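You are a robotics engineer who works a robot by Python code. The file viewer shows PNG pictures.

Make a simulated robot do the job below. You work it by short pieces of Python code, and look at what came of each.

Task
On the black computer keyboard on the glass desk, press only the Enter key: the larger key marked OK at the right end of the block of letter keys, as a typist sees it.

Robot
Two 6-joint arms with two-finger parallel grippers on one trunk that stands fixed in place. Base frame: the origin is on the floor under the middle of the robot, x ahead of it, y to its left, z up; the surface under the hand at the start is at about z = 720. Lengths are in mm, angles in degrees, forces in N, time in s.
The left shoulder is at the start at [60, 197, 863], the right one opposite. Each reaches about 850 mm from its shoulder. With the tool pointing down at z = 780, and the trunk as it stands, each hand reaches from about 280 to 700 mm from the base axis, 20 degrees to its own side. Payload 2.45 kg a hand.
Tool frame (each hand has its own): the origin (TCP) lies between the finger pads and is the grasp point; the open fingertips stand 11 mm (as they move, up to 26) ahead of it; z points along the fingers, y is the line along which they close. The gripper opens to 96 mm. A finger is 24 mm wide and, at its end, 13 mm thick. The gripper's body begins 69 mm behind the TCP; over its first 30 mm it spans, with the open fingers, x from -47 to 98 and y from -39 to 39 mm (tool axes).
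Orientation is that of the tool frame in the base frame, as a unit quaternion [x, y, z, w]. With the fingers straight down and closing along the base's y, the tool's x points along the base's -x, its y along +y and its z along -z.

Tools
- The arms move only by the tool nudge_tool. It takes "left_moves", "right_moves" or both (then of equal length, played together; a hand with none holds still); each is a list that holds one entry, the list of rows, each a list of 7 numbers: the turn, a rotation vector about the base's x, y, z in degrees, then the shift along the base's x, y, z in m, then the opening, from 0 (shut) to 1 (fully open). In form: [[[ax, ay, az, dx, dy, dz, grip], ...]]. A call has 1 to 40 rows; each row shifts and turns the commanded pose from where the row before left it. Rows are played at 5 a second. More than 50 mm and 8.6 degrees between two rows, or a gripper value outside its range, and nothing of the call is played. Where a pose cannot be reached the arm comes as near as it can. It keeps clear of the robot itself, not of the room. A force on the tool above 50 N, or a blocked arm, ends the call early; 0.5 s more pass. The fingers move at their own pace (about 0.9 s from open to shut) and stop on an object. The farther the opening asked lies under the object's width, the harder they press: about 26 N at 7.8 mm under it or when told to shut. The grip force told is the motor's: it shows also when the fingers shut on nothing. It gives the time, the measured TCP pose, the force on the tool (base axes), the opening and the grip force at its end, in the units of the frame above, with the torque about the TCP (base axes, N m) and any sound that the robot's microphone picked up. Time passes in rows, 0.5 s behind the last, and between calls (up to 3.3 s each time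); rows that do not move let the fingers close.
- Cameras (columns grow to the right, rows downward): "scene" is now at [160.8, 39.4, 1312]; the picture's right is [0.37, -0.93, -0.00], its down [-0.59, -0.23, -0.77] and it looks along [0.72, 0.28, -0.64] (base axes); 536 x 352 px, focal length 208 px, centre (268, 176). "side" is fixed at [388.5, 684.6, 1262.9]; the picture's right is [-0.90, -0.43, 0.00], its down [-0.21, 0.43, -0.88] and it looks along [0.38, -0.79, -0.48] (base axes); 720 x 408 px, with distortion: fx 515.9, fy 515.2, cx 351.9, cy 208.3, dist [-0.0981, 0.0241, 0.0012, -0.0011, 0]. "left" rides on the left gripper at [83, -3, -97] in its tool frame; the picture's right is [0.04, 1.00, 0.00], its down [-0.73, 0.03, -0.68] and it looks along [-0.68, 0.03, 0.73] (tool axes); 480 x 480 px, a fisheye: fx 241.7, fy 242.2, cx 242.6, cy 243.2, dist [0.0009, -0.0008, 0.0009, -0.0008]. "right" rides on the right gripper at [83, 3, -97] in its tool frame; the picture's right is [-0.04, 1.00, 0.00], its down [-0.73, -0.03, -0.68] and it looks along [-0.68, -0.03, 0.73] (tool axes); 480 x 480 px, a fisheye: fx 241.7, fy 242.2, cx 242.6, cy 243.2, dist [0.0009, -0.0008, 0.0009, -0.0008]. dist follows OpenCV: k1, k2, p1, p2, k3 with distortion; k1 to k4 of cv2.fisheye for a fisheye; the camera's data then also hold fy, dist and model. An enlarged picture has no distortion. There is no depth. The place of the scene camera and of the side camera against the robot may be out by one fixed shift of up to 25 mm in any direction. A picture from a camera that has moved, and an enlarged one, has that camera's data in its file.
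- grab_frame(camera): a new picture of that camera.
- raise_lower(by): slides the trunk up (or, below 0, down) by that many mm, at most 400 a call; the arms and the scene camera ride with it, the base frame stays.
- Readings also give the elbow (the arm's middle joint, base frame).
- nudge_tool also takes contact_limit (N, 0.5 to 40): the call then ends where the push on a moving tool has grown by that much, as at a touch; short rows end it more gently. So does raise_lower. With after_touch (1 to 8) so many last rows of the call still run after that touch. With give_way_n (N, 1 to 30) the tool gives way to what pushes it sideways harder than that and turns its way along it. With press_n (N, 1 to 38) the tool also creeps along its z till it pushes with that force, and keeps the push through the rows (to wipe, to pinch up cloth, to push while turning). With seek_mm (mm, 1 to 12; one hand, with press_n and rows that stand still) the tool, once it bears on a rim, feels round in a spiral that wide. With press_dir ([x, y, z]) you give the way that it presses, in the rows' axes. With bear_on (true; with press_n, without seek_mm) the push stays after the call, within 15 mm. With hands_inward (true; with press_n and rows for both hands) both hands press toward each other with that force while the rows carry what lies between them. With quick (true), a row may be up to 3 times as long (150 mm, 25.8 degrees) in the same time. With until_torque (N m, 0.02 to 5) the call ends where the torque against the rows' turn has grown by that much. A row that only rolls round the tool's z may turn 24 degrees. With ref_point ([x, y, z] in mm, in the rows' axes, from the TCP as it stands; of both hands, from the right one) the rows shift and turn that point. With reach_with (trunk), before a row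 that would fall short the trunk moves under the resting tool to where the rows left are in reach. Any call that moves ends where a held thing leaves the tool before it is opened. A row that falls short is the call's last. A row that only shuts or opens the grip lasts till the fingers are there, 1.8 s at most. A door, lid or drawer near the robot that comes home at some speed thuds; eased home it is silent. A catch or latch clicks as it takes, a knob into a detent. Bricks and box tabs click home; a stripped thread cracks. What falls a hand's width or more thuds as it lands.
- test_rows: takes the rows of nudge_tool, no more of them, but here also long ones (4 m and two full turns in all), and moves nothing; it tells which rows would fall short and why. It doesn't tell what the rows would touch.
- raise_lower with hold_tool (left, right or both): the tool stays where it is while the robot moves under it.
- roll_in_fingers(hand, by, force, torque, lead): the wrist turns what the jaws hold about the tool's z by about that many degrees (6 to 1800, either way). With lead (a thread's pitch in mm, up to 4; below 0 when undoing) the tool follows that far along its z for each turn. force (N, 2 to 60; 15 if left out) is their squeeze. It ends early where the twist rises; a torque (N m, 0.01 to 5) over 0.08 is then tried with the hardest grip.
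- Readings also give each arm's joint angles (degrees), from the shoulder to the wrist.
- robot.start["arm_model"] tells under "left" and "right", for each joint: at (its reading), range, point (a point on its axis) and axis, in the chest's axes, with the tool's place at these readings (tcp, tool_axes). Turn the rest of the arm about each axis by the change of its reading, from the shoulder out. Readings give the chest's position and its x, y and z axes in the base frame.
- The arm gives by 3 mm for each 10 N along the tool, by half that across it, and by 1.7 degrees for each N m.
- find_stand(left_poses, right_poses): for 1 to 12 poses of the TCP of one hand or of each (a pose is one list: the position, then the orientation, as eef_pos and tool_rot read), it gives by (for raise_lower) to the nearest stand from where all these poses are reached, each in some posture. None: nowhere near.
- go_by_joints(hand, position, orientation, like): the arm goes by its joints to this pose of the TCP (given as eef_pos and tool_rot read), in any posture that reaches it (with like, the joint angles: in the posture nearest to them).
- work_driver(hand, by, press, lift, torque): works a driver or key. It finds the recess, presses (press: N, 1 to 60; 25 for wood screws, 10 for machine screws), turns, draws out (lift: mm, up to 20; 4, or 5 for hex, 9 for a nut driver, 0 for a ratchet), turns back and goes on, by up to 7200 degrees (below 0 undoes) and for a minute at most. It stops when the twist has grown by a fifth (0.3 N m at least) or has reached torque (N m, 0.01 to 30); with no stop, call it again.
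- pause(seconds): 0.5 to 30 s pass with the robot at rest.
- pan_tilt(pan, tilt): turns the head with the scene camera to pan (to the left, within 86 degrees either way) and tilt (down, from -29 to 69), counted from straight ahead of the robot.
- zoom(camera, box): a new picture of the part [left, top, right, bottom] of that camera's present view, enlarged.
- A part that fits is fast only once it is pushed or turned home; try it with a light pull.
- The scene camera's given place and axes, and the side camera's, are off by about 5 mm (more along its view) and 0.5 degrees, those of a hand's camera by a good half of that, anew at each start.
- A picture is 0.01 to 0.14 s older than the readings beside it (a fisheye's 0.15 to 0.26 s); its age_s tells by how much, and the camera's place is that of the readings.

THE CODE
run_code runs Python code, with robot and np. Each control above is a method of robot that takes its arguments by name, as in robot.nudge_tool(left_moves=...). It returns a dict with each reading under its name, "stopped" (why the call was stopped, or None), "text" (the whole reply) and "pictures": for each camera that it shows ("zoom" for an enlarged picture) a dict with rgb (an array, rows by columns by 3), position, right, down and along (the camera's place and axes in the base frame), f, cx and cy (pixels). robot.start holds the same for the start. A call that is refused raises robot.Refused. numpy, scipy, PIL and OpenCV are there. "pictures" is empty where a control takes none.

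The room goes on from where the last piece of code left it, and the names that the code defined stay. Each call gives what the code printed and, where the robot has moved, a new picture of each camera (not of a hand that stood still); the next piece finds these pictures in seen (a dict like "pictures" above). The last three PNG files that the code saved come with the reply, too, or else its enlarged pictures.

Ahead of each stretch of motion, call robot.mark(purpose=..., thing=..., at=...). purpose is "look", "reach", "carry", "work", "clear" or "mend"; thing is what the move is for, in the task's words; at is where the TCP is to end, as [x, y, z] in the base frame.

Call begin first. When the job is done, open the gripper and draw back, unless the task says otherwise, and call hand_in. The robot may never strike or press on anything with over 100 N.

Request:
begin()

```text
The code runs in /workdir/runs/start0.
time: 0.0
left_eef_pos: [511.5, 363.4, 1009.5]
left_tool_rot: [0.001, 1.0, 0.0, 0.0]
left_contact_force: [-0.6, -0.9, 0.3]
left_wrist_torque: [0.01, -0.05, 0.0]
left_width: 96.1
left_grip_force: 0.1
left_joint angles: [3.8, 29.3, 0.0, 41.0, -21.0, 107.2, -10.5]
left_elbow: [253.9, 299.5, 1116.5]
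right_eef_pos: [597.3, -107.1, 938.9]
right_tool_rot: [0.001, 1.0, 0.0, 0.0]
right_contact_force: [-0.5, -0.3, 0.8]
right_wrist_torque: [0.01, -0.05, 0.0]
right_width: 95.8
right_grip_force: 0.1
right_joint angles: [-19.3, 55.5, 0.0, 23.2, -19.8, 107.2, 14.4]
right_elbow: [338.6, -158.5, 1046.8]
trunk travel left (down, up): [-338.0, 252.0]
chest position: [1.6, 0.0, 862.3]
chest axes: [[1.0, 0.0, -0.0008], [0.0, 1.0, 0.0], [0.0008, 0.0, 1.0]]
head pan, tilt: [21.5, 39.7]
at 0 s; pictures: scene, right, left, side
```

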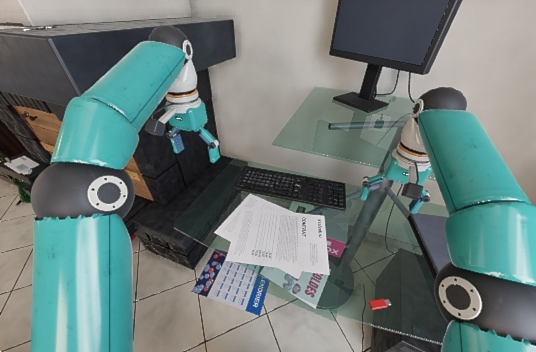

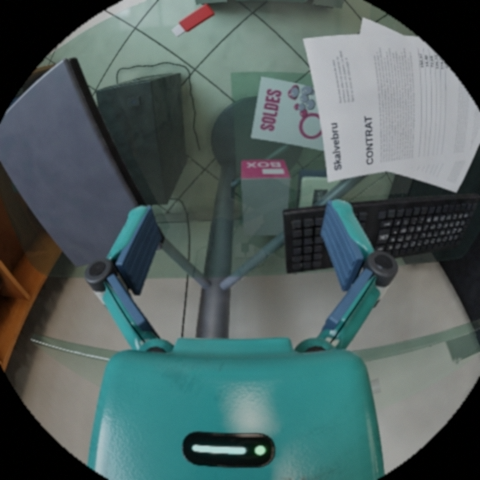

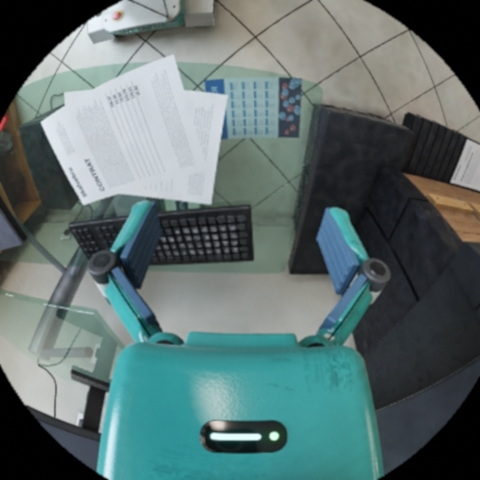

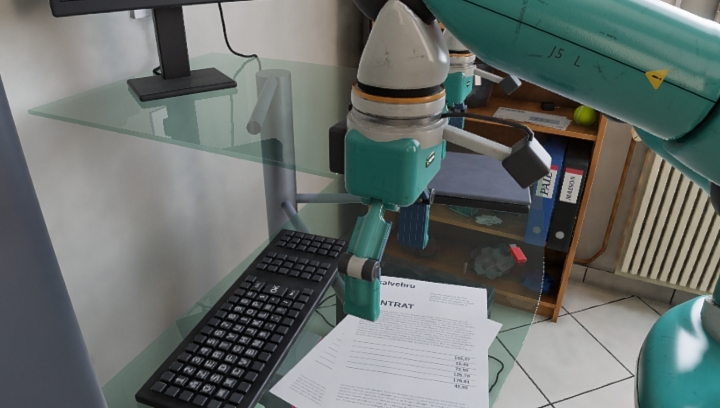

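```python
from PIL import Image
print(robot.start.keys())
Z={}
for n,(c,b) in {'side':('side',[200,220,360,340]),'scene':('scene',[230,150,355,225]),'right':('right',[350,170,470,290])}.items():
    r=robot.zoom(camera=c,box=b)
    p=r['pictures']['zoom'];Z[n]=p
    print(n,{k:(v if k!='rgb' else v.shape) for k,v in p.items()})
    Image.fromarray(p['rgb']).save(n+'_z.png')
```

```text
dict_keys(['stopped', 'text', 'time', 'left_eef_pos', 'left_tool_rot', 'left_contact_force', 'left_wrist_torque', 'left_width', 'left_grip_force', 'left_joint angles', 'left_elbow', 'right_eef_pos', 'right_tool_rot', 'right_contact_force', 'right_wrist_torque', 'right_width', 'right_grip_force', 'right_joint angles', 'right_elbow', 'trunk travel left (down, up)', 'chest position', 'chest axes', 'head pan, tilt', 'pictures', 'arm_model'])
side {'position': array([ 388.5,  684.6, 1262.9]), 'right': array([-0.9006, -0.4347,  0.    ]), 'down': array([-0.2092,  0.4334, -0.8766]), 'along': array([ 0.381 , -0.7894, -0.4813]), 'f': 1741.2, 'cx': 605.7, 'cy': -39.6, 'age_s': 0.029, 'rgb': (411, 720, 3)}
scene {'position': array([ 160.8,   39.4, 1312. ]), 'right': array([ 3.673e-01, -9.301e-01, -3.000e-04]), 'down': array([-0.5942, -0.2344, -0.7694]), 'along': array([ 0.7156,  0.2827, -0.6388]), 'f': 892.2, 'cx': 162.9, 'cy': 126.7, 'age_s': 0.038, 'rgb': (352, 536, 3)}
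right {'position': array([ 515.5, -102.1, 1036.6]), 'right': array([ 3.850e-02,  9.993e-01, -4.000e-04]), 'down': array([ 0.7349, -0.0281,  0.6777]), 'along': array([ 0.6772, -0.0263, -0.7354]), 'f': 496.0, 'cx': -236.6, 'cy': 283.5, 'age_s': 0.196, 'rgb': (480, 480, 3)}
at 0 s; pictures: side_z.png, scene_z.png, right_z.png
```

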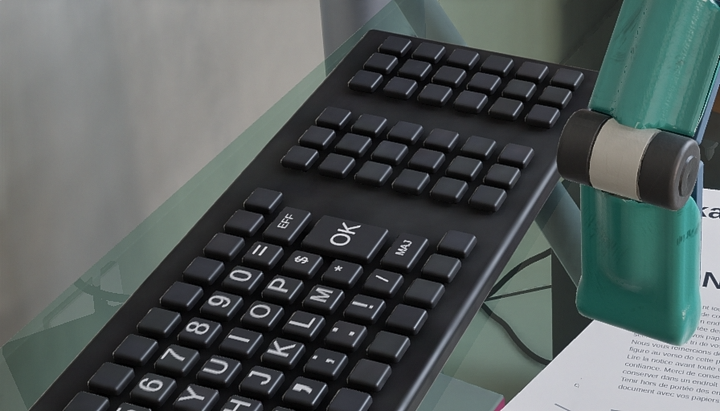

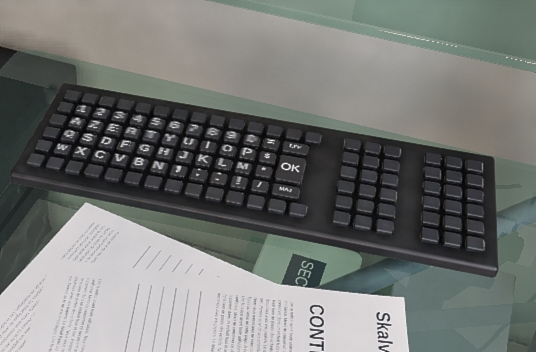

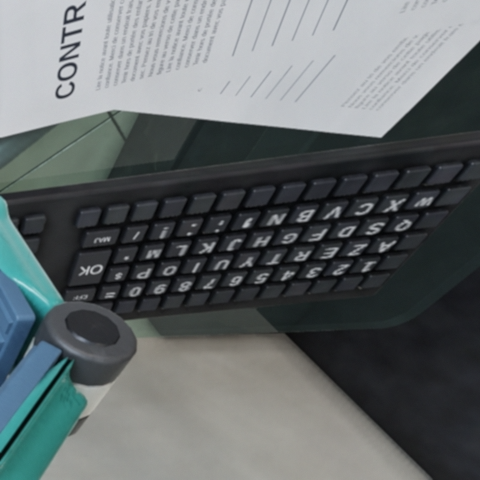

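```python
def ray(p,u,v):
    d=p['along']+p['right']*(u-p['cx'])/p['f']+p['down']*(v-p['cy'])/p['f']
    return np.array(p['position'],float),d/np.linalg.norm(d)
def tri(rs):
    A=np.zeros((3,3));b=np.zeros(3)
    for o,d in rs:
        M=np.eye(3)-np.outer(d,d);A+=M;b+=M@o
    x=np.linalg.solve(A,b)
    return x,[np.linalg.norm(np.cross(x-o,d)) for o,d in rs]
def onz(r,z):
    o,d=r;return o+d*(z-o[2])/d[2]
def proj(p,X):
    d=np.array(X)-p['position'];z=d@p['along']
    return np.array([p['cx']+p['f']*(d@p['right'])/z,p['cy']+p['f']*(d@p['down'])/z])
rs=[ray(Z['side'],345,236),ray(Z['scene'],291,167),ray(Z['right'],91,270)]
print(tri(rs))
for r in rs: print(onz(r,745))
Y={}
for n,(c,b) in {'side':('side',[245,270,310,310]),'right':('right',[355,220,395,260]),'left':('left',[60,190,160,290])}.items():
    r=robot.zoom(camera=c,box=b)
    p=r['pictures']['zoom'];Y[n]=p
    print(n,{k:(v if k!='rgb' else v.shape) for k,v in p.items()})
    Image.fromarray(p['rgb']).save(n+'_z.png')
```

```text
(array([782.22006072, 148.53337549, 748.619642  ]), [np.float64(6.241682840388272), np.float64(6.878419987109212), np.float64(6.657068104059521)])
[791.70229461 136.90987273 745.        ]
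[784.95504623 156.04198282 745.        ]
[779.45873627 143.24392063 745.        ]
side {'position': array([ 388.5,  684.6, 1262.9]), 'right': array([-0.9006, -0.4347,  0.    ]), 'down': array([-0.2092,  0.4334, -0.8766]), 'along': array([ 0.381 , -0.7894, -0.4813]), 'f': 5219.7, 'cx': 1116.9, 'cy': -626.2, 'age_s': 0.029, 'rgb': (411, 720, 3)}
right {'position': array([ 515.5, -102.1, 1036.6]), 'right': array([ 3.850e-02,  9.993e-01, -4.000e-04]), 'down': array([ 0.7349, -0.0281,  0.6777]), 'along': array([ 0.6772, -0.0263, -0.7354]), 'f': 1790.6, 'cx': -865.2, 'cy': 267.6, 'age_s': 0.196, 'rgb': (480, 480, 3)}
left {'position': array([ 429.3,  359.9, 1106.5]), 'right': array([-0.0404,  0.9992,  0.0012]), 'down': array([0.7339, 0.0289, 0.6787]), 'along': array([ 0.678 ,  0.0282, -0.7344]), 'f': 790.9, 'cx': 761.0, 'cy': 253.6, 'age_s': 0.174, 'rgb': (480, 480, 3)}
at 0 s; pictures: side_z.png, right_z.png, left_z.png
```

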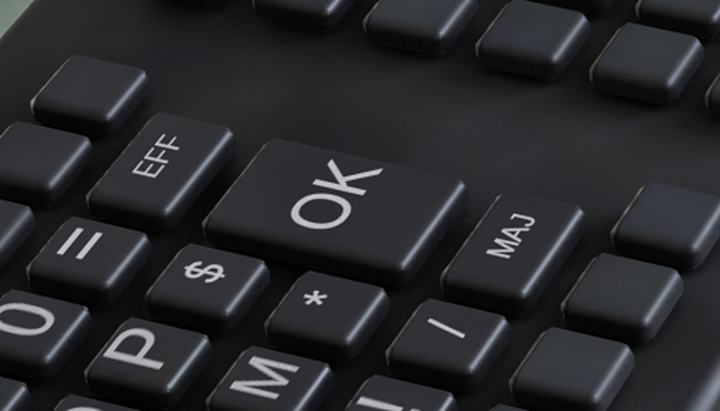

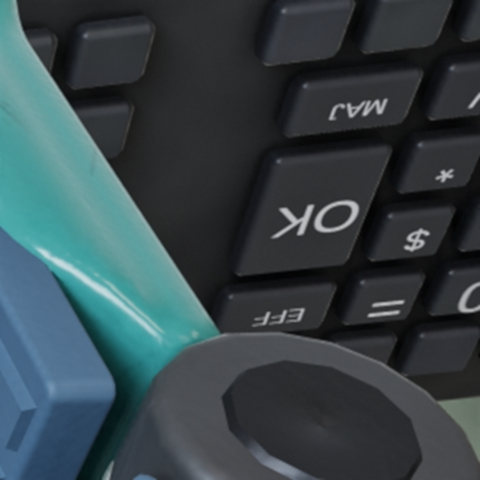

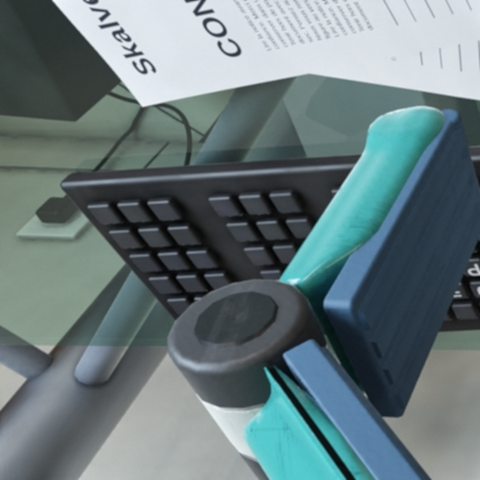

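```python
import cv2
S=robot.start['pictures']
for n in S: print(n,{k:(v if k!='rgb' else v.shape) for k,v in S[n].items()})
cs={'side':[(272,137),(466,181),(404,274),(202,225)],'right':[(234,275),(266,148),(391,144),(346,264)]}
for a,b in zip(cs['side'],cs['right']):
    print(tri([ray(Y['side'],*a),ray(Y['right'],*b)]), onz(ray(Y['side'],*a),748), onz(ray(Y['right'],*b),748))
W={}
for n,(c,b) in {'side':('side',[0,0,400,227]),'scene':('scene',[250,60,450,200]),'left':('left',[140,190,260,290])}.items():
    r=robot.zoom(camera=c,box=b)
    p=r['pictures']['zoom'];W[n]=p
    Image.fromarray(p['rgb']).save(n+'_z.png')
print(robot.start['arm_model'])
```

```text
scene {'position': array([ 160.8,   39.4, 1312. ]), 'right': array([ 3.673e-01, -9.301e-01, -3.000e-04]), 'down': array([-0.5942, -0.2344, -0.7694]), 'along': array([ 0.7156,  0.2827, -0.6388]), 'f': 208.1, 'cx': 268.0, 'cy': 176.0, 'age_s': 0.038, 'rgb': (352, 536, 3)}
right {'position': array([ 515.5, -102.1, 1036.6]), 'right': array([ 3.850e-02,  9.993e-01, -4.000e-04]), 'down': array([ 0.7349, -0.0281,  0.6777]), 'along': array([ 0.6772, -0.0263, -0.7354]), 'f': 241.7, 'cx': 242.6, 'cy': 243.2, 'fy': 242.2, 'dist': array([ 0.0009, -0.0008,  0.0009, -0.0008]), 'model': 'fisheye', 'age_s': 0.196, 'rgb': (480, 480, 3)}
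left {'position': array([ 429.3,  359.9, 1106.5]), 'right': array([-0.0404,  0.9992,  0.0012]), 'down': array([0.7339, 0.0289, 0.6787]), 'along': array([ 0.678 ,  0.0282, -0.7344]), 'f': 241.7, 'cx': 242.6, 'cy': 243.2, 'fy': 242.2, 'dist': array([ 0.0009, -0.0008,  0.0009, -0.0008]), 'model': 'fisheye', 'age_s': 0.174, 'rgb': (480, 480, 3)}
side {'position': array([ 388.5,  684.6, 1262.9]), 'right': array([-0.9006, -0.4347,  0.    ]), 'down': array([-0.2092,  0.4334, -0.8766]), 'along': array([ 0.381 , -0.7894, -0.4813]), 'f': 515.9, 'cx': 351.9, 'cy': 208.3, 'fy': 515.2, 'dist': array([-0.0981,  0.0241,  0.0012, -0.0011,  0.    ]), 'model': 'radial', 'age_s': 0.029, 'rgb': (408, 720, 3)}
(array([801.99953668, 133.09610758, 746.26768141]), [np.float64(5.526638737329073), np.float64(5.526638737329178)]) [807.69550036 130.67384539 748.        ] [792.68996362 129.07565011 748.        ]
(array([767.83462738, 127.72038695, 744.5647633 ]), [np.float64(6.411773096495943), np.float64(6.411773096495711)]) [773.26217431 126.87291754 748.        ] [756.6173063  122.18084037 748.        ]
(array([765.01977393, 152.04656011, 745.59891322]), [np.float64(4.984129938106581), np.float64(4.984129938106637)]) [769.43514531 151.135356   748.        ] [756.52797643 147.4921414  748.        ]
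(array([799.39981255, 156.72472631, 746.19655401]), [np.float64(5.365882851957282), np.float64(5.365882851957138)]) [804.82420053 154.62301933 748.        ] [790.28996285 152.30467785 748.        ]
{'left': {'at': [3.77, 29.35, 0.0, 40.96, -20.98, 107.17, -10.48], 'range': [[-129.0, 129.0], [-84.0, 118.0], [0.0, 0.0], [2.0, 147.0], [-164.0, 164.0], [-115.0, 115.0], [-172.0, 172.0]], 'point': [[59.5, 143.0, -147.0], [59.3, 197.2, 1.5], [108.4, 230.2, 82.7], [253.8, 303.3, 255.1], [327.5, 329.9, 313.7], [509.7, 363.6, 371.2], [509.7, 363.6, 301.2]], 'axis': [[-0.0007, 0.3429, 0.9394], [-0.0655, 0.9373, -0.3422], [0.0, 0.0, 0.0], [-0.0655, 0.9373, -0.3422], [-0.9393, -0.1737, -0.296], [-0.1818, 0.9833, -0.0003], [-0.0008, 0.0001, 1.0]], 'slides': [False, False, False, False, False, False, False], 'tcp': [509.9, 363.6, 149.6], 'tool_axes': [[-1.0, 0.0001, -0.0008], [0.0001, 1.0, -0.0001], [0.0008, -0.0001, -1.0]]}, 'right': {'at': [-19.28, 55.53, 0.0, 23.17, -19.78, 107.16, 14.37], 'range': [[-129.0, 129.0], [-84.0, 118.0], [0.0, 0.0], [2.0, 147.0], [-164.0, 164.0], [-115.0, 115.0], [-172.0, 172.0]], 'point': [[59.5, -143.0, -147.0], [59.3, -197.2, 1.5], [137.5, -191.0, 64.4], [338.7, -160.3, 185.8], [416.6, -152.8, 244.7], [596.1, -106.8, 302.0], [596.1, -106.8, 232.0]], 'axis': [[0.0007, 0.3429, -0.9394], [-0.3304, 0.8867, 0.3234], [0.0, 0.0, 0.0], [-0.3304, 0.8867, 0.3234], [0.9254, 0.2369, 0.2958], [-0.2481, 0.9687, 0.0002], [0.0007, 0.0004, -1.0]], 'slides': [False, False, False, False, False, False, False], 'tcp': [596.2, -106.7, 80.4], 'tool_axes': [[-1.0, 0.0, -0.0007], [0.0, 1.0, 0.0004], [0.0007, 0.0004, -1.0]]}}
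at 0 s; pictures: side_z.png, scene_z.png, left_z.png
```

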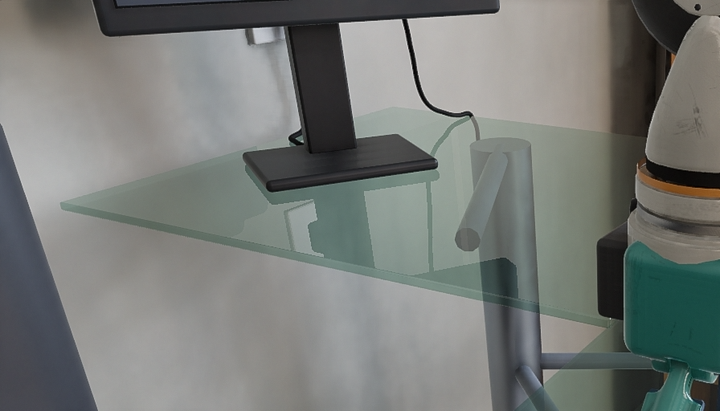

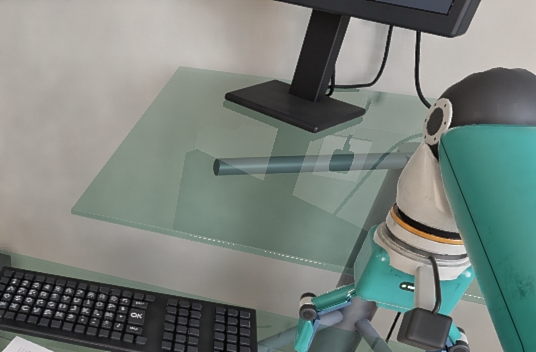

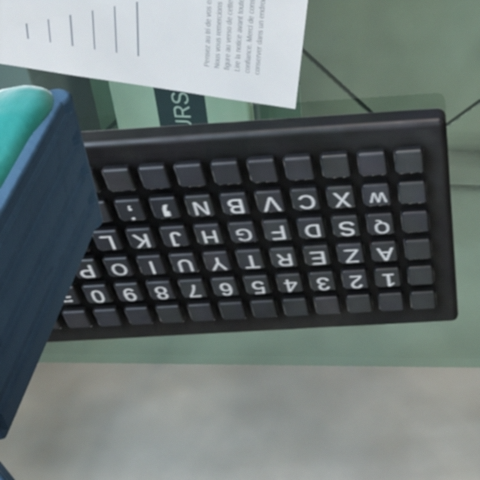

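```python
print('backleft',tri([ray(W['side'],61,204),ray(W['scene'],181,67)]))
print('alt',tri([ray(W['side'],61,204),ray(W['scene'],72,211)]))
print('frontleft',tri([ray(W['side'],610,321),ray(W['scene'],72,211)]))
print('strut',tri([ray(W['side'],467,239),ray(W['scene'],216,167)]))
print('monbase',tri([ray(W['side'],268,183),ray(W['scene'],225,95)]),tri([ray(W['side'],437,162),ray(W['scene'],315,128)]))
for z in (980,1000,1020):
    print(z,[onz(ray(W['scene'],*q),z).round() for q in [(72,211),(181,67),(200,241),(340,270),(480,300)]])
# letters
for nm,l,r in [('W',(376,197),(423,203)),('Q',(379,226),(404,226)),('A',(383,253),(386,247)),('B',(238,206),(299,215)),('N',(200,208),(273,218)),('J',(176,238),(208,250)),('K',(142,240),(180,251))]:
    print(nm,tri([ray(W['left'],*l),ray(Z['right'],*r)]))
from scipy.spatial.transform import Rotation as R
R0=R.from_quat([0,1,0,0])
for t in (0,10,20,30,40):
    q=(R.from_euler('y',-t,degrees=True)*R0)
    print(t,q.apply([0,0,1]))
    for h in ('left','right'):
        print(h,robot.find_stand(**{h+'_poses':[[778,140,765,*q.as_quat()]]})['text'])
```

```text
backleft (array([1201.12824107,  208.30964462, 1011.56515028]), [np.float64(3.627317378973041), np.float64(3.627317378973141)])
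alt (array([886.445131  , 324.46577563, 988.91070533]), [np.float64(124.46095678260849), np.float64(124.4609567826084)])
frontleft (array([ 633.99742318,  213.34515854, 1012.50134868]), [np.float64(2.2912481808848972), np.float64(2.291248180884761)])
strut (array([841.93296848,  84.49377157, 994.37082688]), [np.float64(3.3437341269940144), np.float64(3.3437341269939966)])
monbase (array([1046.57720809,  106.98182515, 1023.03864089]), [np.float64(4.6770891306602875), np.float64(4.6770891306603435)]) (array([ 957.22028784,  -30.10216346, 1021.58283358]), [np.float64(3.1758372214222077), np.float64(3.175837221422068)])
980 [array([681., 231., 980.]), array([1296.,  224.,  980.]), array([673.,  75., 980.]), array([672., -71., 980.]), array([ 670., -197.,  980.])]
1000 [array([ 649.,  220., 1000.]), array([1228.,  213., 1000.]), array([ 642.,   72., 1000.]), array([ 642.,  -65., 1000.]), array([ 640., -183., 1000.])]
1020 [array([ 618.,  208., 1020.]), array([1159.,  202., 1020.]), array([ 611.,   70., 1020.]), array([ 611.,  -58., 1020.]), array([ 609., -169., 1020.])]
W (array([727.15282178, 352.65591258, 742.08181349]), [np.float64(0.3433926480991769), np.float64(0.3433926480991468)])
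Q (array([746.40065153, 354.5153767 , 742.95724982]), [np.float64(0.36231057064856625), np.float64(0.3623105706487712)])
A (array([765.84281566, 356.99307002, 743.10448986]), [np.float64(0.3428086400622261), np.float64(0.3428086400626995)])
B (array([738.70314475, 279.27909509, 737.61075245]), [np.float64(0.5528512280600616), np.float64(0.5528512280603397)])
N (array([739.08211976, 259.51290427, 739.75295356]), [np.float64(0.5490223740377198), np.float64(0.5490223740376184)])
J (array([774.15994769, 239.94316157, 728.62413956]), [np.float64(1.7122998109270589), np.float64(1.7122998109273135)])
K (array([776.48089467, 220.23930654, 727.37215192]), [np.float64(0.8964758033635511), np.float64(0.8964758033635966)])
0 [ 0.  0. -1.]
left by: None
right by: None
10 [ 0.17364818  0.         -0.98480775]
left by: None
right by: None
20 [ 0.34202014  0.         -0.93969262]
left by: None
right by: None
30 [ 0.5        0.        -0.8660254]
left by: None
right by: None
40 [ 0.64278761  0.         -0.76604444]
left by: 0.0
right by: None
at 0 s; pictures: scene, side
```

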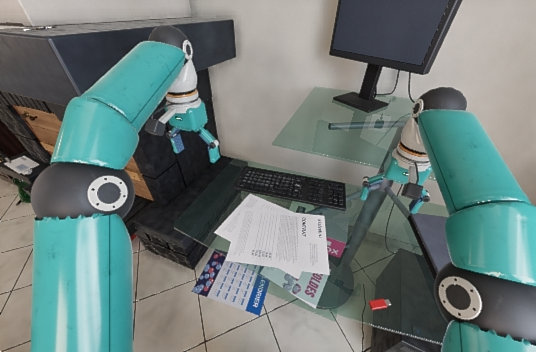

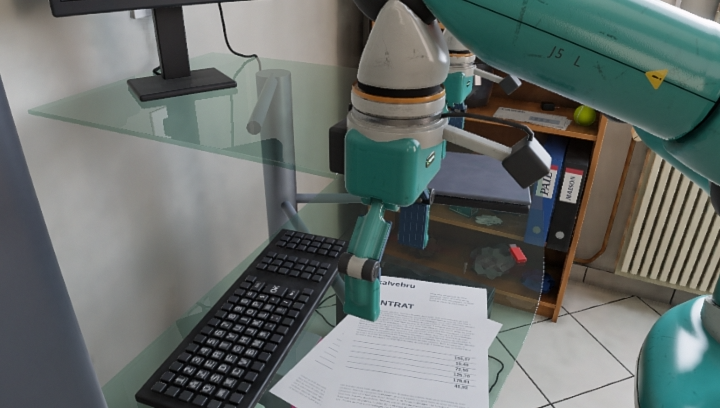

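```python
V={}
for n,(c,b) in {'left':('left',[10,260,150,380]),'right':('right',[350,290,480,400]),'side':('side',[290,0,570,330])}.items():
    r=robot.zoom(camera=c,box=b)
    p=r['pictures']['zoom'];V[n]=p
    print(n,{k:(v if k!='rgb' else v.shape) for k,v in p.items()})
    Image.fromarray(p['rgb']).save(n+'_z.png')
```

```text
left {'position': array([ 429.3,  359.9, 1106.5]), 'right': array([-0.0404,  0.9992,  0.0012]), 'down': array([0.7339, 0.0289, 0.6787]), 'along': array([ 0.678 ,  0.0282, -0.7344]), 'f': 352.7, 'cx': 622.2, 'cy': 44.3, 'age_s': 0.174, 'rgb': (480, 480, 3)}
right {'position': array([ 515.5, -102.1, 1036.6]), 'right': array([ 3.850e-02,  9.993e-01, -4.000e-04]), 'down': array([ 0.7349, -0.0281,  0.6777]), 'along': array([ 0.6772, -0.0263, -0.7354]), 'f': 248.1, 'cx': -52.2, 'cy': -52.2, 'age_s': 0.196, 'rgb': (480, 480, 3)}
side {'position': array([ 388.5,  684.6, 1262.9]), 'right': array([-0.9006, -0.4347,  0.    ]), 'down': array([-0.2092,  0.4334, -0.8766]), 'along': array([ 0.381 , -0.7894, -0.4813]), 'f': 622.6, 'cx': 261.4, 'cy': 261.0, 'age_s': 0.029, 'rgb': (411, 720, 3)}
at 0 s; pictures: left_z.png, right_z.png, side_z.png
```

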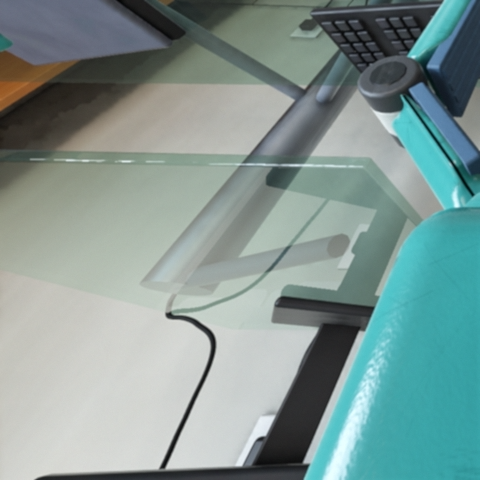

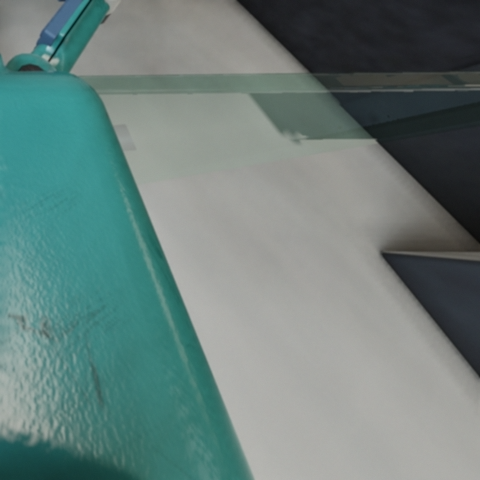

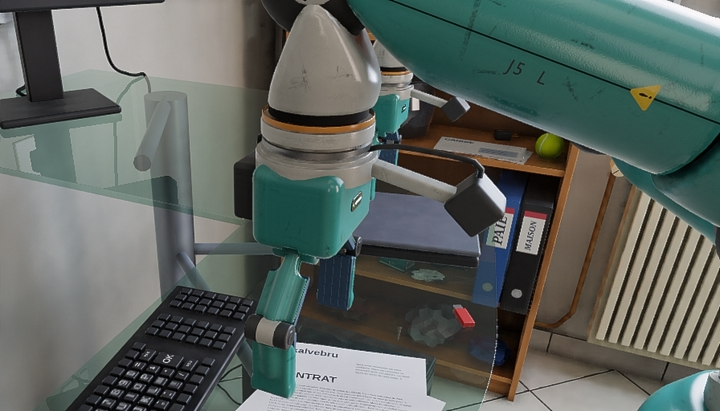

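```python
print('corner lower',tri([ray(V['left'],367,158),ray(W['scene'],72,214)]))
print('corner upper',tri([ray(V['left'],364,167),ray(W['scene'],71,210)]))
for z in (995,1000,1005,1010):
    print(z,onz(ray(V['left'],367,158),z).round(),onz(ray(V['left'],0,150),z).round(),onz(ray(V['right'],100,76),z).round(),onz(ray(V['right'],400,72),z).round())
print('key',[onz(ray(Y['right'],*b),743).round(1) for b in cs['right']],np.mean([onz(ray(Y['right'],*b),743) for b in cs['right']],0))
M=robot.start['arm_model']['left']
C0=np.array(robot.start['chest position'])
def fk(q,C=C0):
    Rr=R.identity();t=np.zeros(3);pts=[]
    for i in range(7):
        p=np.array(M['point'][i]);a=np.array(M['axis'][i])
        pts.append(Rr.apply(p)+t+C)
        Ri=R.from_rotvec(a*np.radians(q[i]-M['at'][i]))
        t=t+Rr.apply(p-Ri.apply(p));Rr=Rr*Ri
    return Rr.apply(M['tcp'])+t+C,Rr*R.from_matrix(np.array(M['tool_axes']).T),np.array(pts)
from scipy.optimize import least_squares
def ik(P,Q,q0,C=C0):
    idx=[0,1,3,4,5,6]
    def f(x):
        q=np.zeros(7);q[idx]=x
        p,r,_=fk(q,C);return np.r_[p-P,(r*Q.inv()).as_rotvec()*300]
    rg=np.array(M['range'])[idx]
    s=least_squares(f,np.array(q0)[idx],bounds=(rg[:,0],rg[:,1]))
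    q=np.zeros(7);q[idx]=s.x
    return q,np.linalg.norm(s.fun)
def ori(lean,yaw): return R.from_euler('z',yaw,degrees=True)*R.from_euler('y',-lean,degrees=True)*R0
for lean in (35,40,45,50):
  for yaw in (0,7):
    q,e=ik(np.array([770,138,765]),ori(lean,yaw),M['at'])
    print(lean,yaw,q.round(1),round(e,1),fk(q)[2][3:].round().tolist())
```

```text
corner lower (array([ 632.95435223,  214.26550345, 1000.71836603]), [np.float64(4.9877492895538476), np.float64(4.987749289553793)])
corner upper (array([ 632.9610341 ,  215.38672259, 1006.06404228]), [np.float64(4.593626248462015), np.float64(4.593626248461899)])
995 [633. 212. 995.] [632.  -1. 995.] [632. -40. 995.] [632.  85. 995.]
1000 [ 624.  219. 1000.] [ 623.   15. 1000.] [ 618.  -48. 1000.] [ 618.   62. 1000.]
1005 [ 615.  225. 1005.] [ 614.   31. 1005.] [ 604.  -55. 1005.] [ 604.   40. 1005.]
1010 [ 606.  232. 1010.] [ 605.   48. 1010.] [ 590.  -63. 1010.] [ 590.   17. 1010.]
key [array([797.5, 133.1, 743. ]), array([760.8, 126.1, 743. ]), array([760.7, 151.8, 743. ]), array([795.1, 156.7, 743. ])] [778.51036159 141.91896374 743.        ]
35 0 [ -8.2  61.1   0.   50.9 -34.9  39.   23.7] 0.0 [[368.0, 200.0, 1002.0], [465.0, 187.0, 1006.0], [643.0, 138.0, 947.0], [683.0, 138.0, 889.0]]
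35 7 [ -9.6  62.3   0.   49.3 -40.7  42.   34.8] 0.0 [[370.0, 191.0, 998.0], [466.0, 175.0, 1003.0], [644.0, 122.0, 946.0], [684.0, 127.0, 889.0]]
40 0 [ -8.   58.1   0.   59.5 -44.2  30.1  33.2] 0.0 [[361.0, 208.0, 1016.0], [457.0, 191.0, 1011.0], [628.0, 138.0, 935.0], [672.0, 138.0, 881.0]]
40 7 [ -9.6  59.4   0.   58.  -51.3  34.2  45.6] 0.0 [[363.0, 197.0, 1013.0], [459.0, 178.0, 1009.0], [629.0, 121.0, 935.0], [673.0, 126.0, 881.0]]
45 0 [ -7.8  56.2   0.   66.3 -59.   23.1  48. ] 0.0 [[356.0, 213.0, 1025.0], [451.0, 194.0, 1012.0], [613.0, 138.0, 922.0], [663.0, 138.0, 872.0]]
45 7 [ -9.6  57.5   0.   64.9 -65.9  28.5  60.3] 0.0 [[358.0, 201.0, 1022.0], [453.0, 180.0, 1010.0], [614.0, 119.0, 922.0], [664.0, 125.0, 872.0]]
50 0 [ -7.4  55.    0.   72.  -82.   18.7  70.8] 0.0 [[353.0, 217.0, 1030.0], [446.0, 197.0, 1010.0], [600.0, 138.0, 907.0], [654.0, 138.0, 862.0]]
50 7 [ -9.4  56.4   0.   70.5 -84.8  25.5  79.1] 0.0 [[355.0, 205.0, 1027.0], [448.0, 181.0, 1008.0], [601.0, 117.0, 907.0], [655.0, 124.0, 862.0]]
at 0 s; pictures: none, as the robot has not moved
```

```python
def boxd(P,lo,hi): return np.linalg.norm(np.maximum(0,np.maximum(lo-P,P-hi)),axis=-1)
lo=np.array([630,-600,994]);hi=np.array([1210,217,1010])
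body=np.array([[x,y,z] for x in (-58,0,45) for y in (-42,0,42) for z in np.arange(-150,-60,10)]+[[x,y,z] for x in (-15,15) for y in (-70,0,70) for z in (-50,-25,0,25)])
cam=np.array([[x,y,z] for x in (70,102) for y in (-20,20) for z in (-85,-125)])
def clear(P,Q,q):
    pts=fk(q)[2]
    fa=np.linspace(pts[4],pts[5],15);wr=np.linspace(pts[5],pts[6],8)
    return round(boxd(fa,lo,hi).min()-45),round(boxd(wr,lo,hi).min()-38),round(boxd(Q.apply(body)+P,lo,hi).min()),round((Q.apply(cam)+P)[:,2].min()-722)
def mkrows(poses,P0,Q0,grips):
    rows=[]
    for (P,Q),g in zip(poses,grips):
        rows.append([*map(float,(Q*Q0.inv()).as_rotvec(degrees=True)),*map(float,(P-P0)/1000),float(g)]);P0,Q0=P,Q
    return rows
def bez(c,s):
    c=np.array(c,float)
    while len(c)>1: c=c[:-1]*(1-s)+c[1:]*s
    return c[0]
P0=np.array(robot.start['left_eef_pos']);Q0=R.from_quat(robot.start['left_tool_rot'])
P1=np.array([722,132,803.]);Q1=ori(47,7)
N=20;poses=[];q=M['at']
for i in range(1,N+1):
    t=i/N;s=t*t*(3-2*t)
    P=bez([P0,[540,290,900],[620,140,835],P1],s)
    a=1-(1-s)**1.4
    Q=R.from_rotvec((Q1*Q0.inv()).as_rotvec()*a)*Q0
    poses.append((P,Q));q,e=ik(P,Q,q)
    print(P.round(),q.round(),round(e,1),clear(P,Q,q))
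for P in ([745,135,790],[768,138,780],[768,138,762]):
    P=np.array(P,float);q,e=ik(P,Q1,q);print(P,q.round(),clear(P,Q1,q))
rows=mkrows(poses,P0,Q0,np.clip(1-np.arange(1,N+1)/10,0,1))
print(max(np.linalg.norm(r[:3]) for r in rows),max(np.linalg.norm(r[3:6]) for r in rows))
print(robot.test_rows(left_moves=[rows+[[0,0,0,.046,.006,-.023,0],[0,0,0,0,0,-.02,0]]])['text'])
```

```text
[ 512.  362. 1007.] [  4.  28.   0.  44. -21. 105. -10.] 0.0 (243, 201, 127, 369)
[ 514.  357. 1000.] [  3.  26.   0.  49. -20. 101.  -8.] 0.0 (237, 195, 123, 360)
[517. 349. 990.] [  3.  24.   0.  56. -20.  95.  -6.] 0.0 (227, 185, 116, 346)
[522. 338. 977.] [  2.  21.   0.  63. -20.  87.  -3.] 0.0 (214, 172, 107, 327)
[529. 324. 961.] [  1.  19.   0.  71. -21.  80.   0.] 0.0 (198, 156, 91, 305)
[537. 307. 945.] [ -0.  18.   0.  78. -22.  71.   4.] 0.0 (181, 138, 73, 281)
[547. 288. 927.] [ -2.  17.   0.  84. -24.  63.   9.] 0.0 (163, 119, 55, 256)
[559. 267. 910.] [ -4.  18.   0.  89. -27.  55.  15.] 0.0 (145, 102, 41, 230)
[574. 245. 893.] [ -6.  19.   0.  93. -32.  47.  23.] 0.0 (129, 87, 34, 204)
[589. 223. 877.] [ -8.  21.   0.  96. -38.  41.  31.] 0.0 (115, 76, 32, 179)
[606. 202. 863.] [ -9.  24.   0.  97. -46.  36.  41.] 0.0 (104, 68, 30, 157)
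[624. 184. 850.] [-11.  28.   0.  97. -55.  32.  51.] 0.0 (92, 60, 29, 136)
[642. 168. 838.] [-12.  31.   0.  96. -63.  30.  61.] 0.0 (82, 54, 28, 118)
[659. 155. 828.] [-12.  35.   0.  94. -70.  29.  69.] 0.0 (72, 50, 26, 102)
[676. 145. 820.] [-13.  38.   0.  92. -76.  29.  74.] 0.0 (61, 48, 27, 90)
[691. 139. 814.] [-13.  41.   0.  89. -79.  29.  77.] 0.0 (53, 46, 33, 80)
[704. 135. 809.] [-13.  43.   0.  87. -81.  28.  79.] 0.0 (45, 43, 39, 73)
[713. 133. 806.] [-13.  45.   0.  84. -81.  28.  79.] 0.0 (40, 41, 43, 68)
[720. 132. 804.] [-13.  46.   0.  83. -81.  28.  78.] 0.0 (36, 39, 46, 65)
[722. 132. 803.] [-12.  46.   0.  82. -80.  28.  78.] 0.0 (35, 38, 46, 64)
[745. 135. 790.] [-11.  51.   0.  75. -76.  28.  72.] (25, 32, 59, 51)
[768. 138. 780.] [-10.  55.   0.  67. -70.  28.  65.] (21, 29, 69, 41)
[768. 138. 762.] [ -9.  57.   0.  68. -75.  27.  69.] (36, 46, 87, 23)
4.011158465468395 0.031211184787484025
every row is in reach
at 0 s; pictures: scene, side
```

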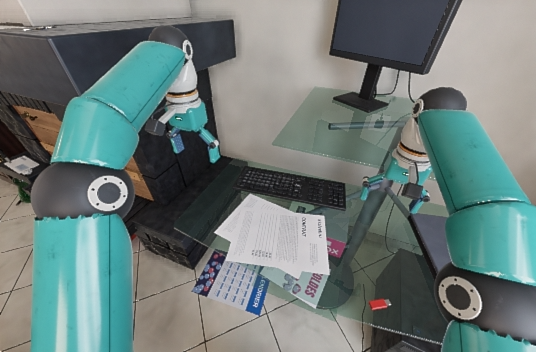

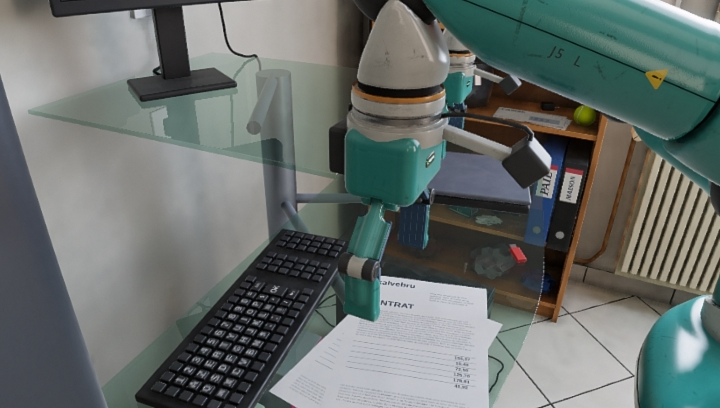

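```python
P1=np.array([718,132,802.])
poses=[];q=M['at'];cl=[]
for i in range(1,N+1):
    t=i/N;s=t*t*(3-2*t)
    P=bez([P0,[530,300,885],[595,145,825],P1],s)
    a=1-(1-s)**1.4
    Q=R.from_rotvec((Q1*Q0.inv()).as_rotvec()*a)*Q0
    poses.append((P,Q));q,e=ik(P,Q,q);cl.append(clear(P,Q,q))
print(np.min(cl,0))
rows=mkrows(poses,P0,Q0,np.clip(1-np.arange(1,N+1)/7,0,1))
t=robot.test_rows(left_moves=[rows])['text'];print(t)
if 'every row' in t and np.min(cl)>33:
    robot.mark(purpose='reach',thing='Enter key marked OK',at=P1.tolist())
    r1=robot.nudge_tool(left_moves=[rows]);print(r1['text'])
```

```text
[39 42 37 63]
every row is in reach
time: 5.2
left_eef_pos: [717.3, 131.8, 802.8]
left_tool_rot: [-0.056, 0.916, 0.023, 0.396]
left_contact_force: [0.4, -0.3, 0.3]
left_wrist_torque: [0.01, 0.03, -0.05]
left_width: 0.3
left_grip_force: 19.1
left_joint angles: [-12.7, 45.7, 0.0, 83.0, -80.2, 28.3, 77.9]
left_elbow: [320.2, 213.8, 1078.1]
right_eef_pos: [597.6, -107.5, 938.6]
right_tool_rot: [0.001, 1.0, 0.0, -0.001]
right_contact_force: [0.4, 1.1, 0.5]
right_wrist_torque: [0.0, 0.01, 0.01]
right_width: 95.8
right_grip_force: 0.0
right_joint angles: [-19.2, 55.7, 0.0, 22.8, -19.8, 107.4, 14.3]
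right_elbow: [338.5, -159.8, 1048.0]
left joints allow a turn about the tool's z of: [250.0, -90.0]
trunk travel left (down, up): [-338.0, 252.0]
chest position: [1.7, 0.0, 862.3]
chest axes: [[1.0, 0.0, -0.0009], [0.0, 1.0, 0.0], [0.0009, 0.0, 1.0]]
head pan, tilt: [21.5, 39.7]
at 5 s; pictures: scene, left, side
```

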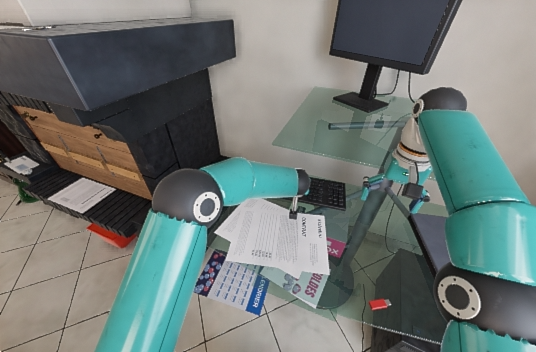

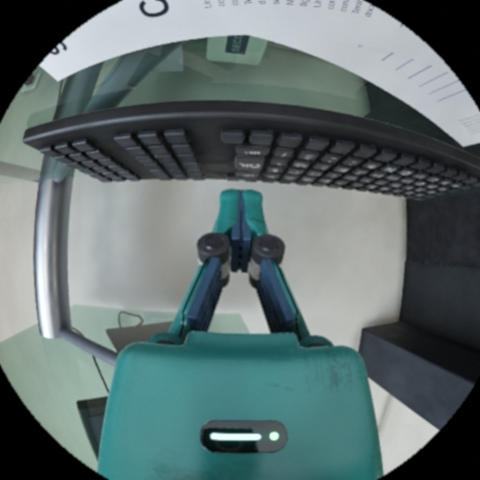

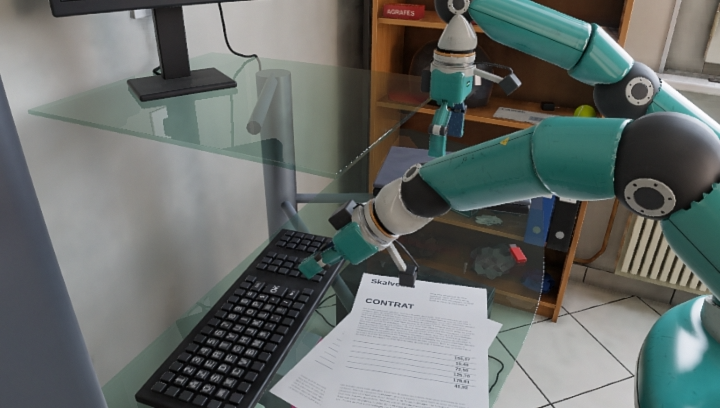

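```python
U={}
for n,(c,b) in {'left':('left',[200,125,290,215]),'right':('right',[350,195,430,275]),'side':('side',[250,245,350,305])}.items():
    r=robot.zoom(camera=c,box=b)
    p=r['pictures']['zoom'];U[n]=p
    print(n,{k:(v if k!='rgb' else v.shape) for k,v in p.items()})
    im=Image.fromarray((255*(p['rgb']/255)**0.7).astype(np.uint8));im.resize((im.width*2,im.height*2),Image.BICUBIC).save(n+'_z.png')
```

```text
left {'position': array([592.3, 112.2, 808. ]), 'right': array([-0.1484,  0.9884, -0.0327]), 'down': array([0.003 , 0.0336, 0.9994]), 'along': array([ 0.989 ,  0.1482, -0.0079]), 'f': 1139.1, 'cx': 227.0, 'cy': 612.9, 'age_s': 0.174, 'rgb': (480, 480, 3)}
right {'position': array([ 515.9, -102.5, 1036.4]), 'right': array([ 3.840e-02,  9.993e-01, -5.000e-04]), 'down': array([ 0.7356, -0.028 ,  0.677 ]), 'along': array([ 0.6764, -0.0264, -0.7361]), 'f': 920.2, 'cx': -438.3, 'cy': 280.7, 'age_s': 0.195, 'rgb': (480, 480, 3)}
side {'position': array([ 388.5,  684.6, 1262.9]), 'right': array([-0.9006, -0.4347,  0.    ]), 'down': array([-0.2092,  0.4334, -0.8766]), 'along': array([ 0.381 , -0.7894, -0.4813]), 'f': 3500.0, 'cx': 714.0, 'cy': -249.7, 'age_s': 0.028, 'rgb': (411, 720, 3)}
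at 5 s; pictures: left_z.png, right_z.png, side_z.png
```

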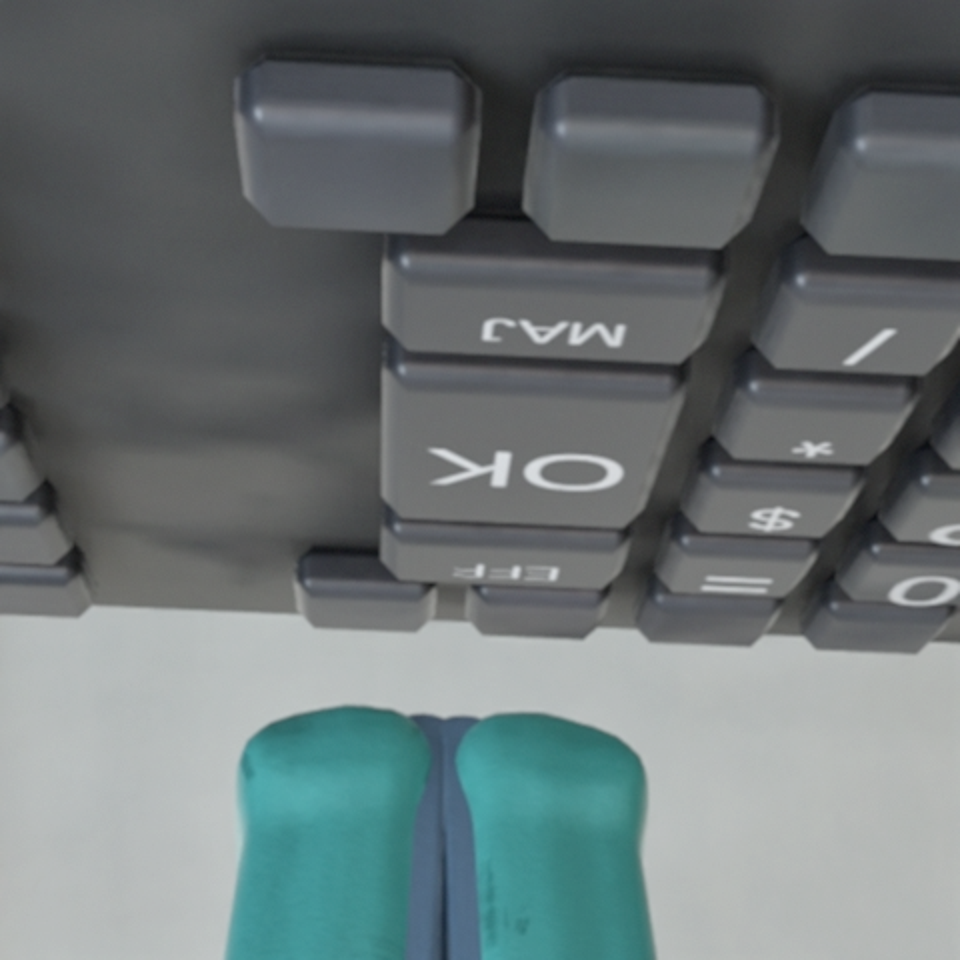

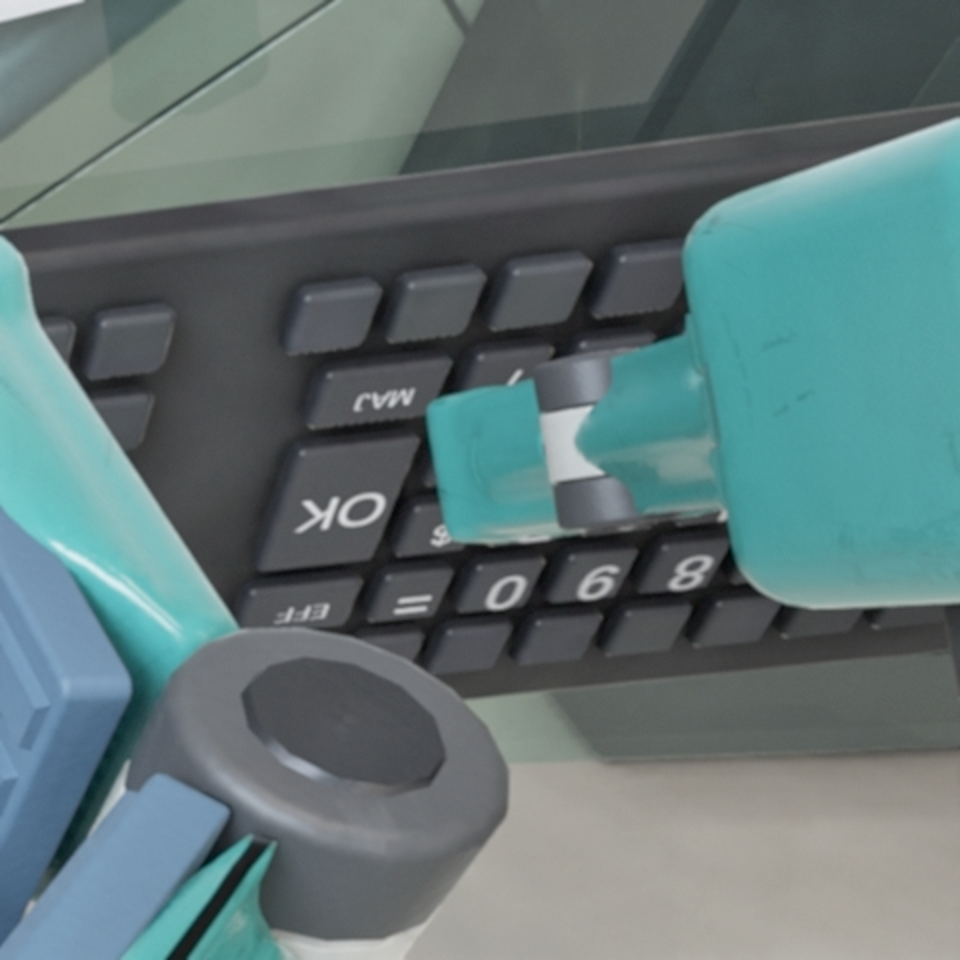

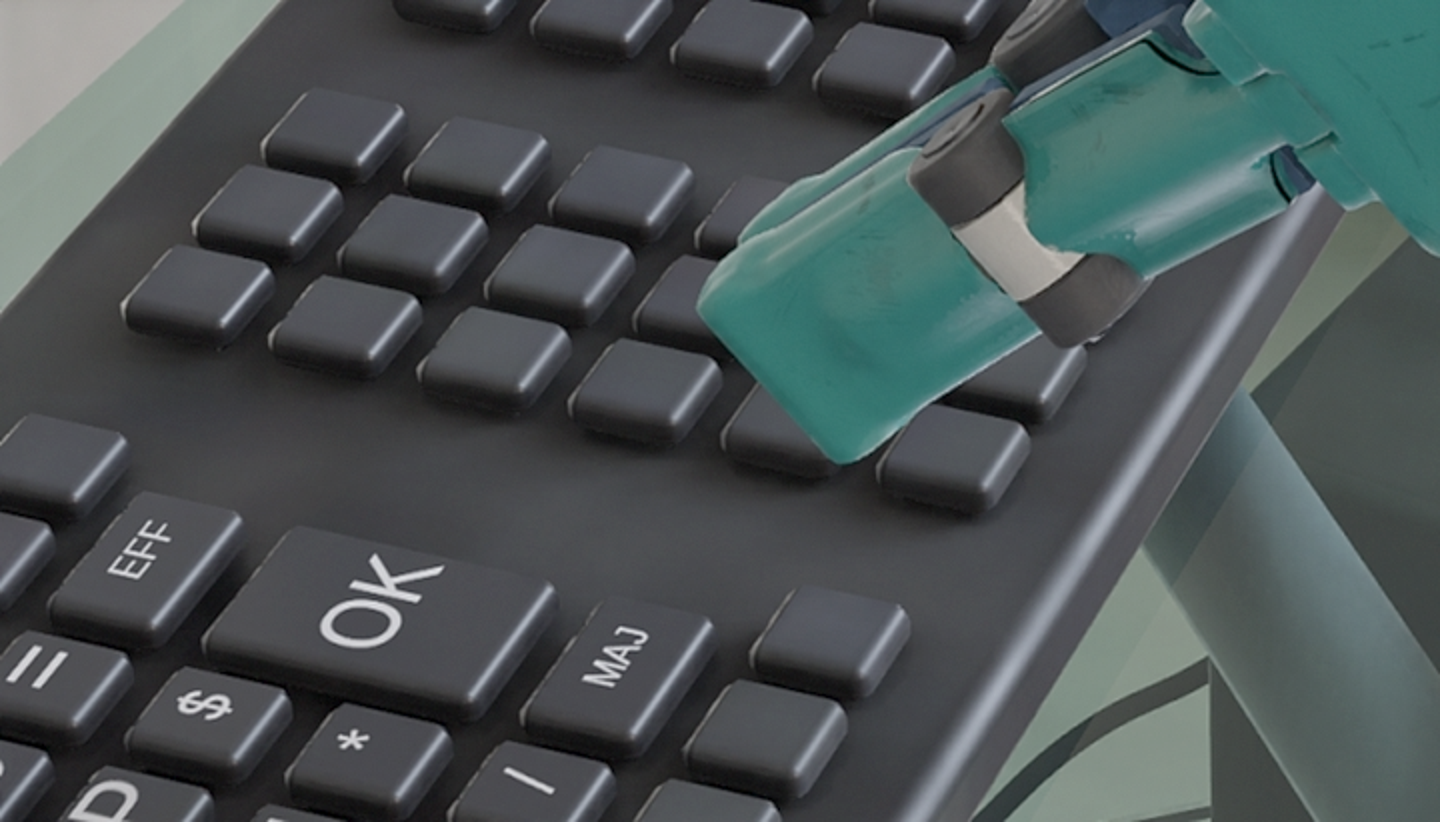

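```python
def r2(n,uv): return ray(U[n],uv[0]/2,uv[1]/2)
pts={'fr':[(388,372),(292,444),(555,585)],'fl':[(682,382),(418,436),(470,705)],'bl':[(640,528),(372,563),(203,640)],'br':[(385,518),(256,573),(292,525)],'O':[(574,472),(361,510),(361,623)]}
K={}
for k,(l,r,s) in pts.items():
    a=tri([r2('left',l),r2('right',r)]);b=tri([r2('left',l),r2('side',s)]);K[k]=(a[0],b[0])
    print(k,a[0].round(1),round(a[1][0],1),b[0].round(1),round(b[1][0],1))
Kc=np.mean([K[k] for k in ('fr','fl','bl','br')],0);print(Kc)
Pn=np.array(r1['left_eef_pos']);Qn=R.from_quat(r1['left_tool_rot'])
a=tri([r2('left',(252,742)),r2('right',(431,404))]);b=tri([r2('left',(632,752)),r2('side',(843,459))])
for x,k in ((a,Kc[0]),(b,Kc[1])):
    print(x,Qn.inv().apply(x[0]-Pn),R.from_euler('z',-7,degrees=True).apply(k-x[0]))
o,d=r2('left',(443,710))
for x in (718,722,726): 
    X=o+d*(x-o[0])/d[0];print(X,Qn.inv().apply(X-Pn))
```

```text
fr [764.6 130.  740.9] 1.1 [771.7 129.  743.6] 4.9
fl [762.1 153.2 741.5] 0.0 [768.6 152.1 743.4] 4.7
bl [797.5 158.3 741.6] 0.2 [803.  156.6 744.1] 4.9
br [799.8 134.6 741.5] 0.1 [806.8 132.9 743.7] 4.8
O [780.9 148.7 742.6] 0.1 [787.1 147.  745.1] 5.1
[[780.99332631 144.03653604 741.36761487]
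 [787.53442041 142.63997286 743.70261633]]
(array([722.98052484, 119.18461179, 779.66878556]), [np.float64(0.019165867186808922), np.float64(0.019165867186946517)]) [ 14.05090384 -13.15816279  18.8654265 ] [ 60.60907054  17.59669976 -38.30117068]
(array([725.08343984, 138.75762155, 783.02008106]), [np.float64(5.394773221419257), np.float64(5.3947732214191575)]) [ 8.52773992  6.00971381 19.78374633] [ 62.45862003  -3.75744715 -39.31746473]
[718.         129.46185651 778.25850904] [17.59707095 -2.3511926  17.11889835]
[722.         130.01115982 777.31208132] [15.52027418 -2.28727513 20.70781035]
[726.         130.56046312 776.36565361] [13.44347741 -2.22335767 24.29672234]
at 5 s; pictures: none, as the robot has not moved
```

```python
P2=P1+np.array([59,11,-27.])
n=7
poses=[(bez([P1,P1+[40,7.5,-10],P2],(lambda t:t*t*(3-2*t))(i/n)),Q1) for i in range(1,n+1)]
rows=mkrows(poses,P1,Q1,[0]*n)
q=r1['left_joint angles']
for P,Q in poses:
    q,e=ik(P,Q,q);print(clear(P,Q,q))
robot.mark(purpose='reach',thing='Enter key marked OK',at=P2.tolist())
rr=robot.nudge_tool(left_moves=[rows]);print(rr['text'])
def shots():
    for n,(c,b) in {'left':('left',[195,135,295,235]),'right':('right',[350,205,410,265]),'side':('side',[240,255,330,310])}.items():
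        p=robot.zoom(camera=c,box=b)['pictures']['zoom'];U[n]=p
        im=Image.fromarray((255*(p['rgb']/255)**0.7).astype(np.uint8));im.resize((im.width*2,im.height*2),Image.BICUBIC).save(n+'_z.png')
shots()
```

```text
(35, 40, 48, 62)
(28, 35, 52, 59)
(22, 29, 56, 54)
(19, 26, 62, 49)
(20, 27, 68, 43)
(21, 30, 72, 38)
(22, 31, 74, 36)
time: 6.9
left_eef_pos: [776.2, 143.8, 776.6]
left_tool_rot: [-0.057, 0.915, 0.025, 0.398]
left_contact_force: [0.3, 0.3, -0.4]
left_wrist_torque: [-0.06, -0.01, -0.02]
left_width: 0.3
left_grip_force: 18.9
left_joint angles: [-9.5, 56.9, 0.0, 64.0, -67.3, 28.0, 60.9]
left_elbow: [357.3, 203.6, 1022.6]
right_eef_pos: [597.6, -107.5, 938.6]
right_tool_rot: [0.001, 1.0, 0.0, -0.001]
right_contact_force: [-0.3, 0.4, -0.6]
right_wrist_torque: [0.0, -0.02, 0.01]
right_width: 95.8
right_grip_force: 0.1
right_joint angles: [-19.2, 55.7, 0.0, 22.8, -19.8, 107.4, 14.2]
right_elbow: [338.5, -159.8, 1048.0]
left joints allow a turn about the tool's z of: [230.0, -110.0]
trunk travel left (down, up): [-338.0, 252.0]
chest position: [1.7, 0.0, 862.3]
chest axes: [[1.0, 0.0, -0.0009], [0.0, 1.0, 0.0], [0.0009, 0.0, 1.0]]
head pan, tilt: [21.5, 39.7]
at 7 s; pictures: scene, left, side, left_z.png, right_z.png, side_z.png
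```

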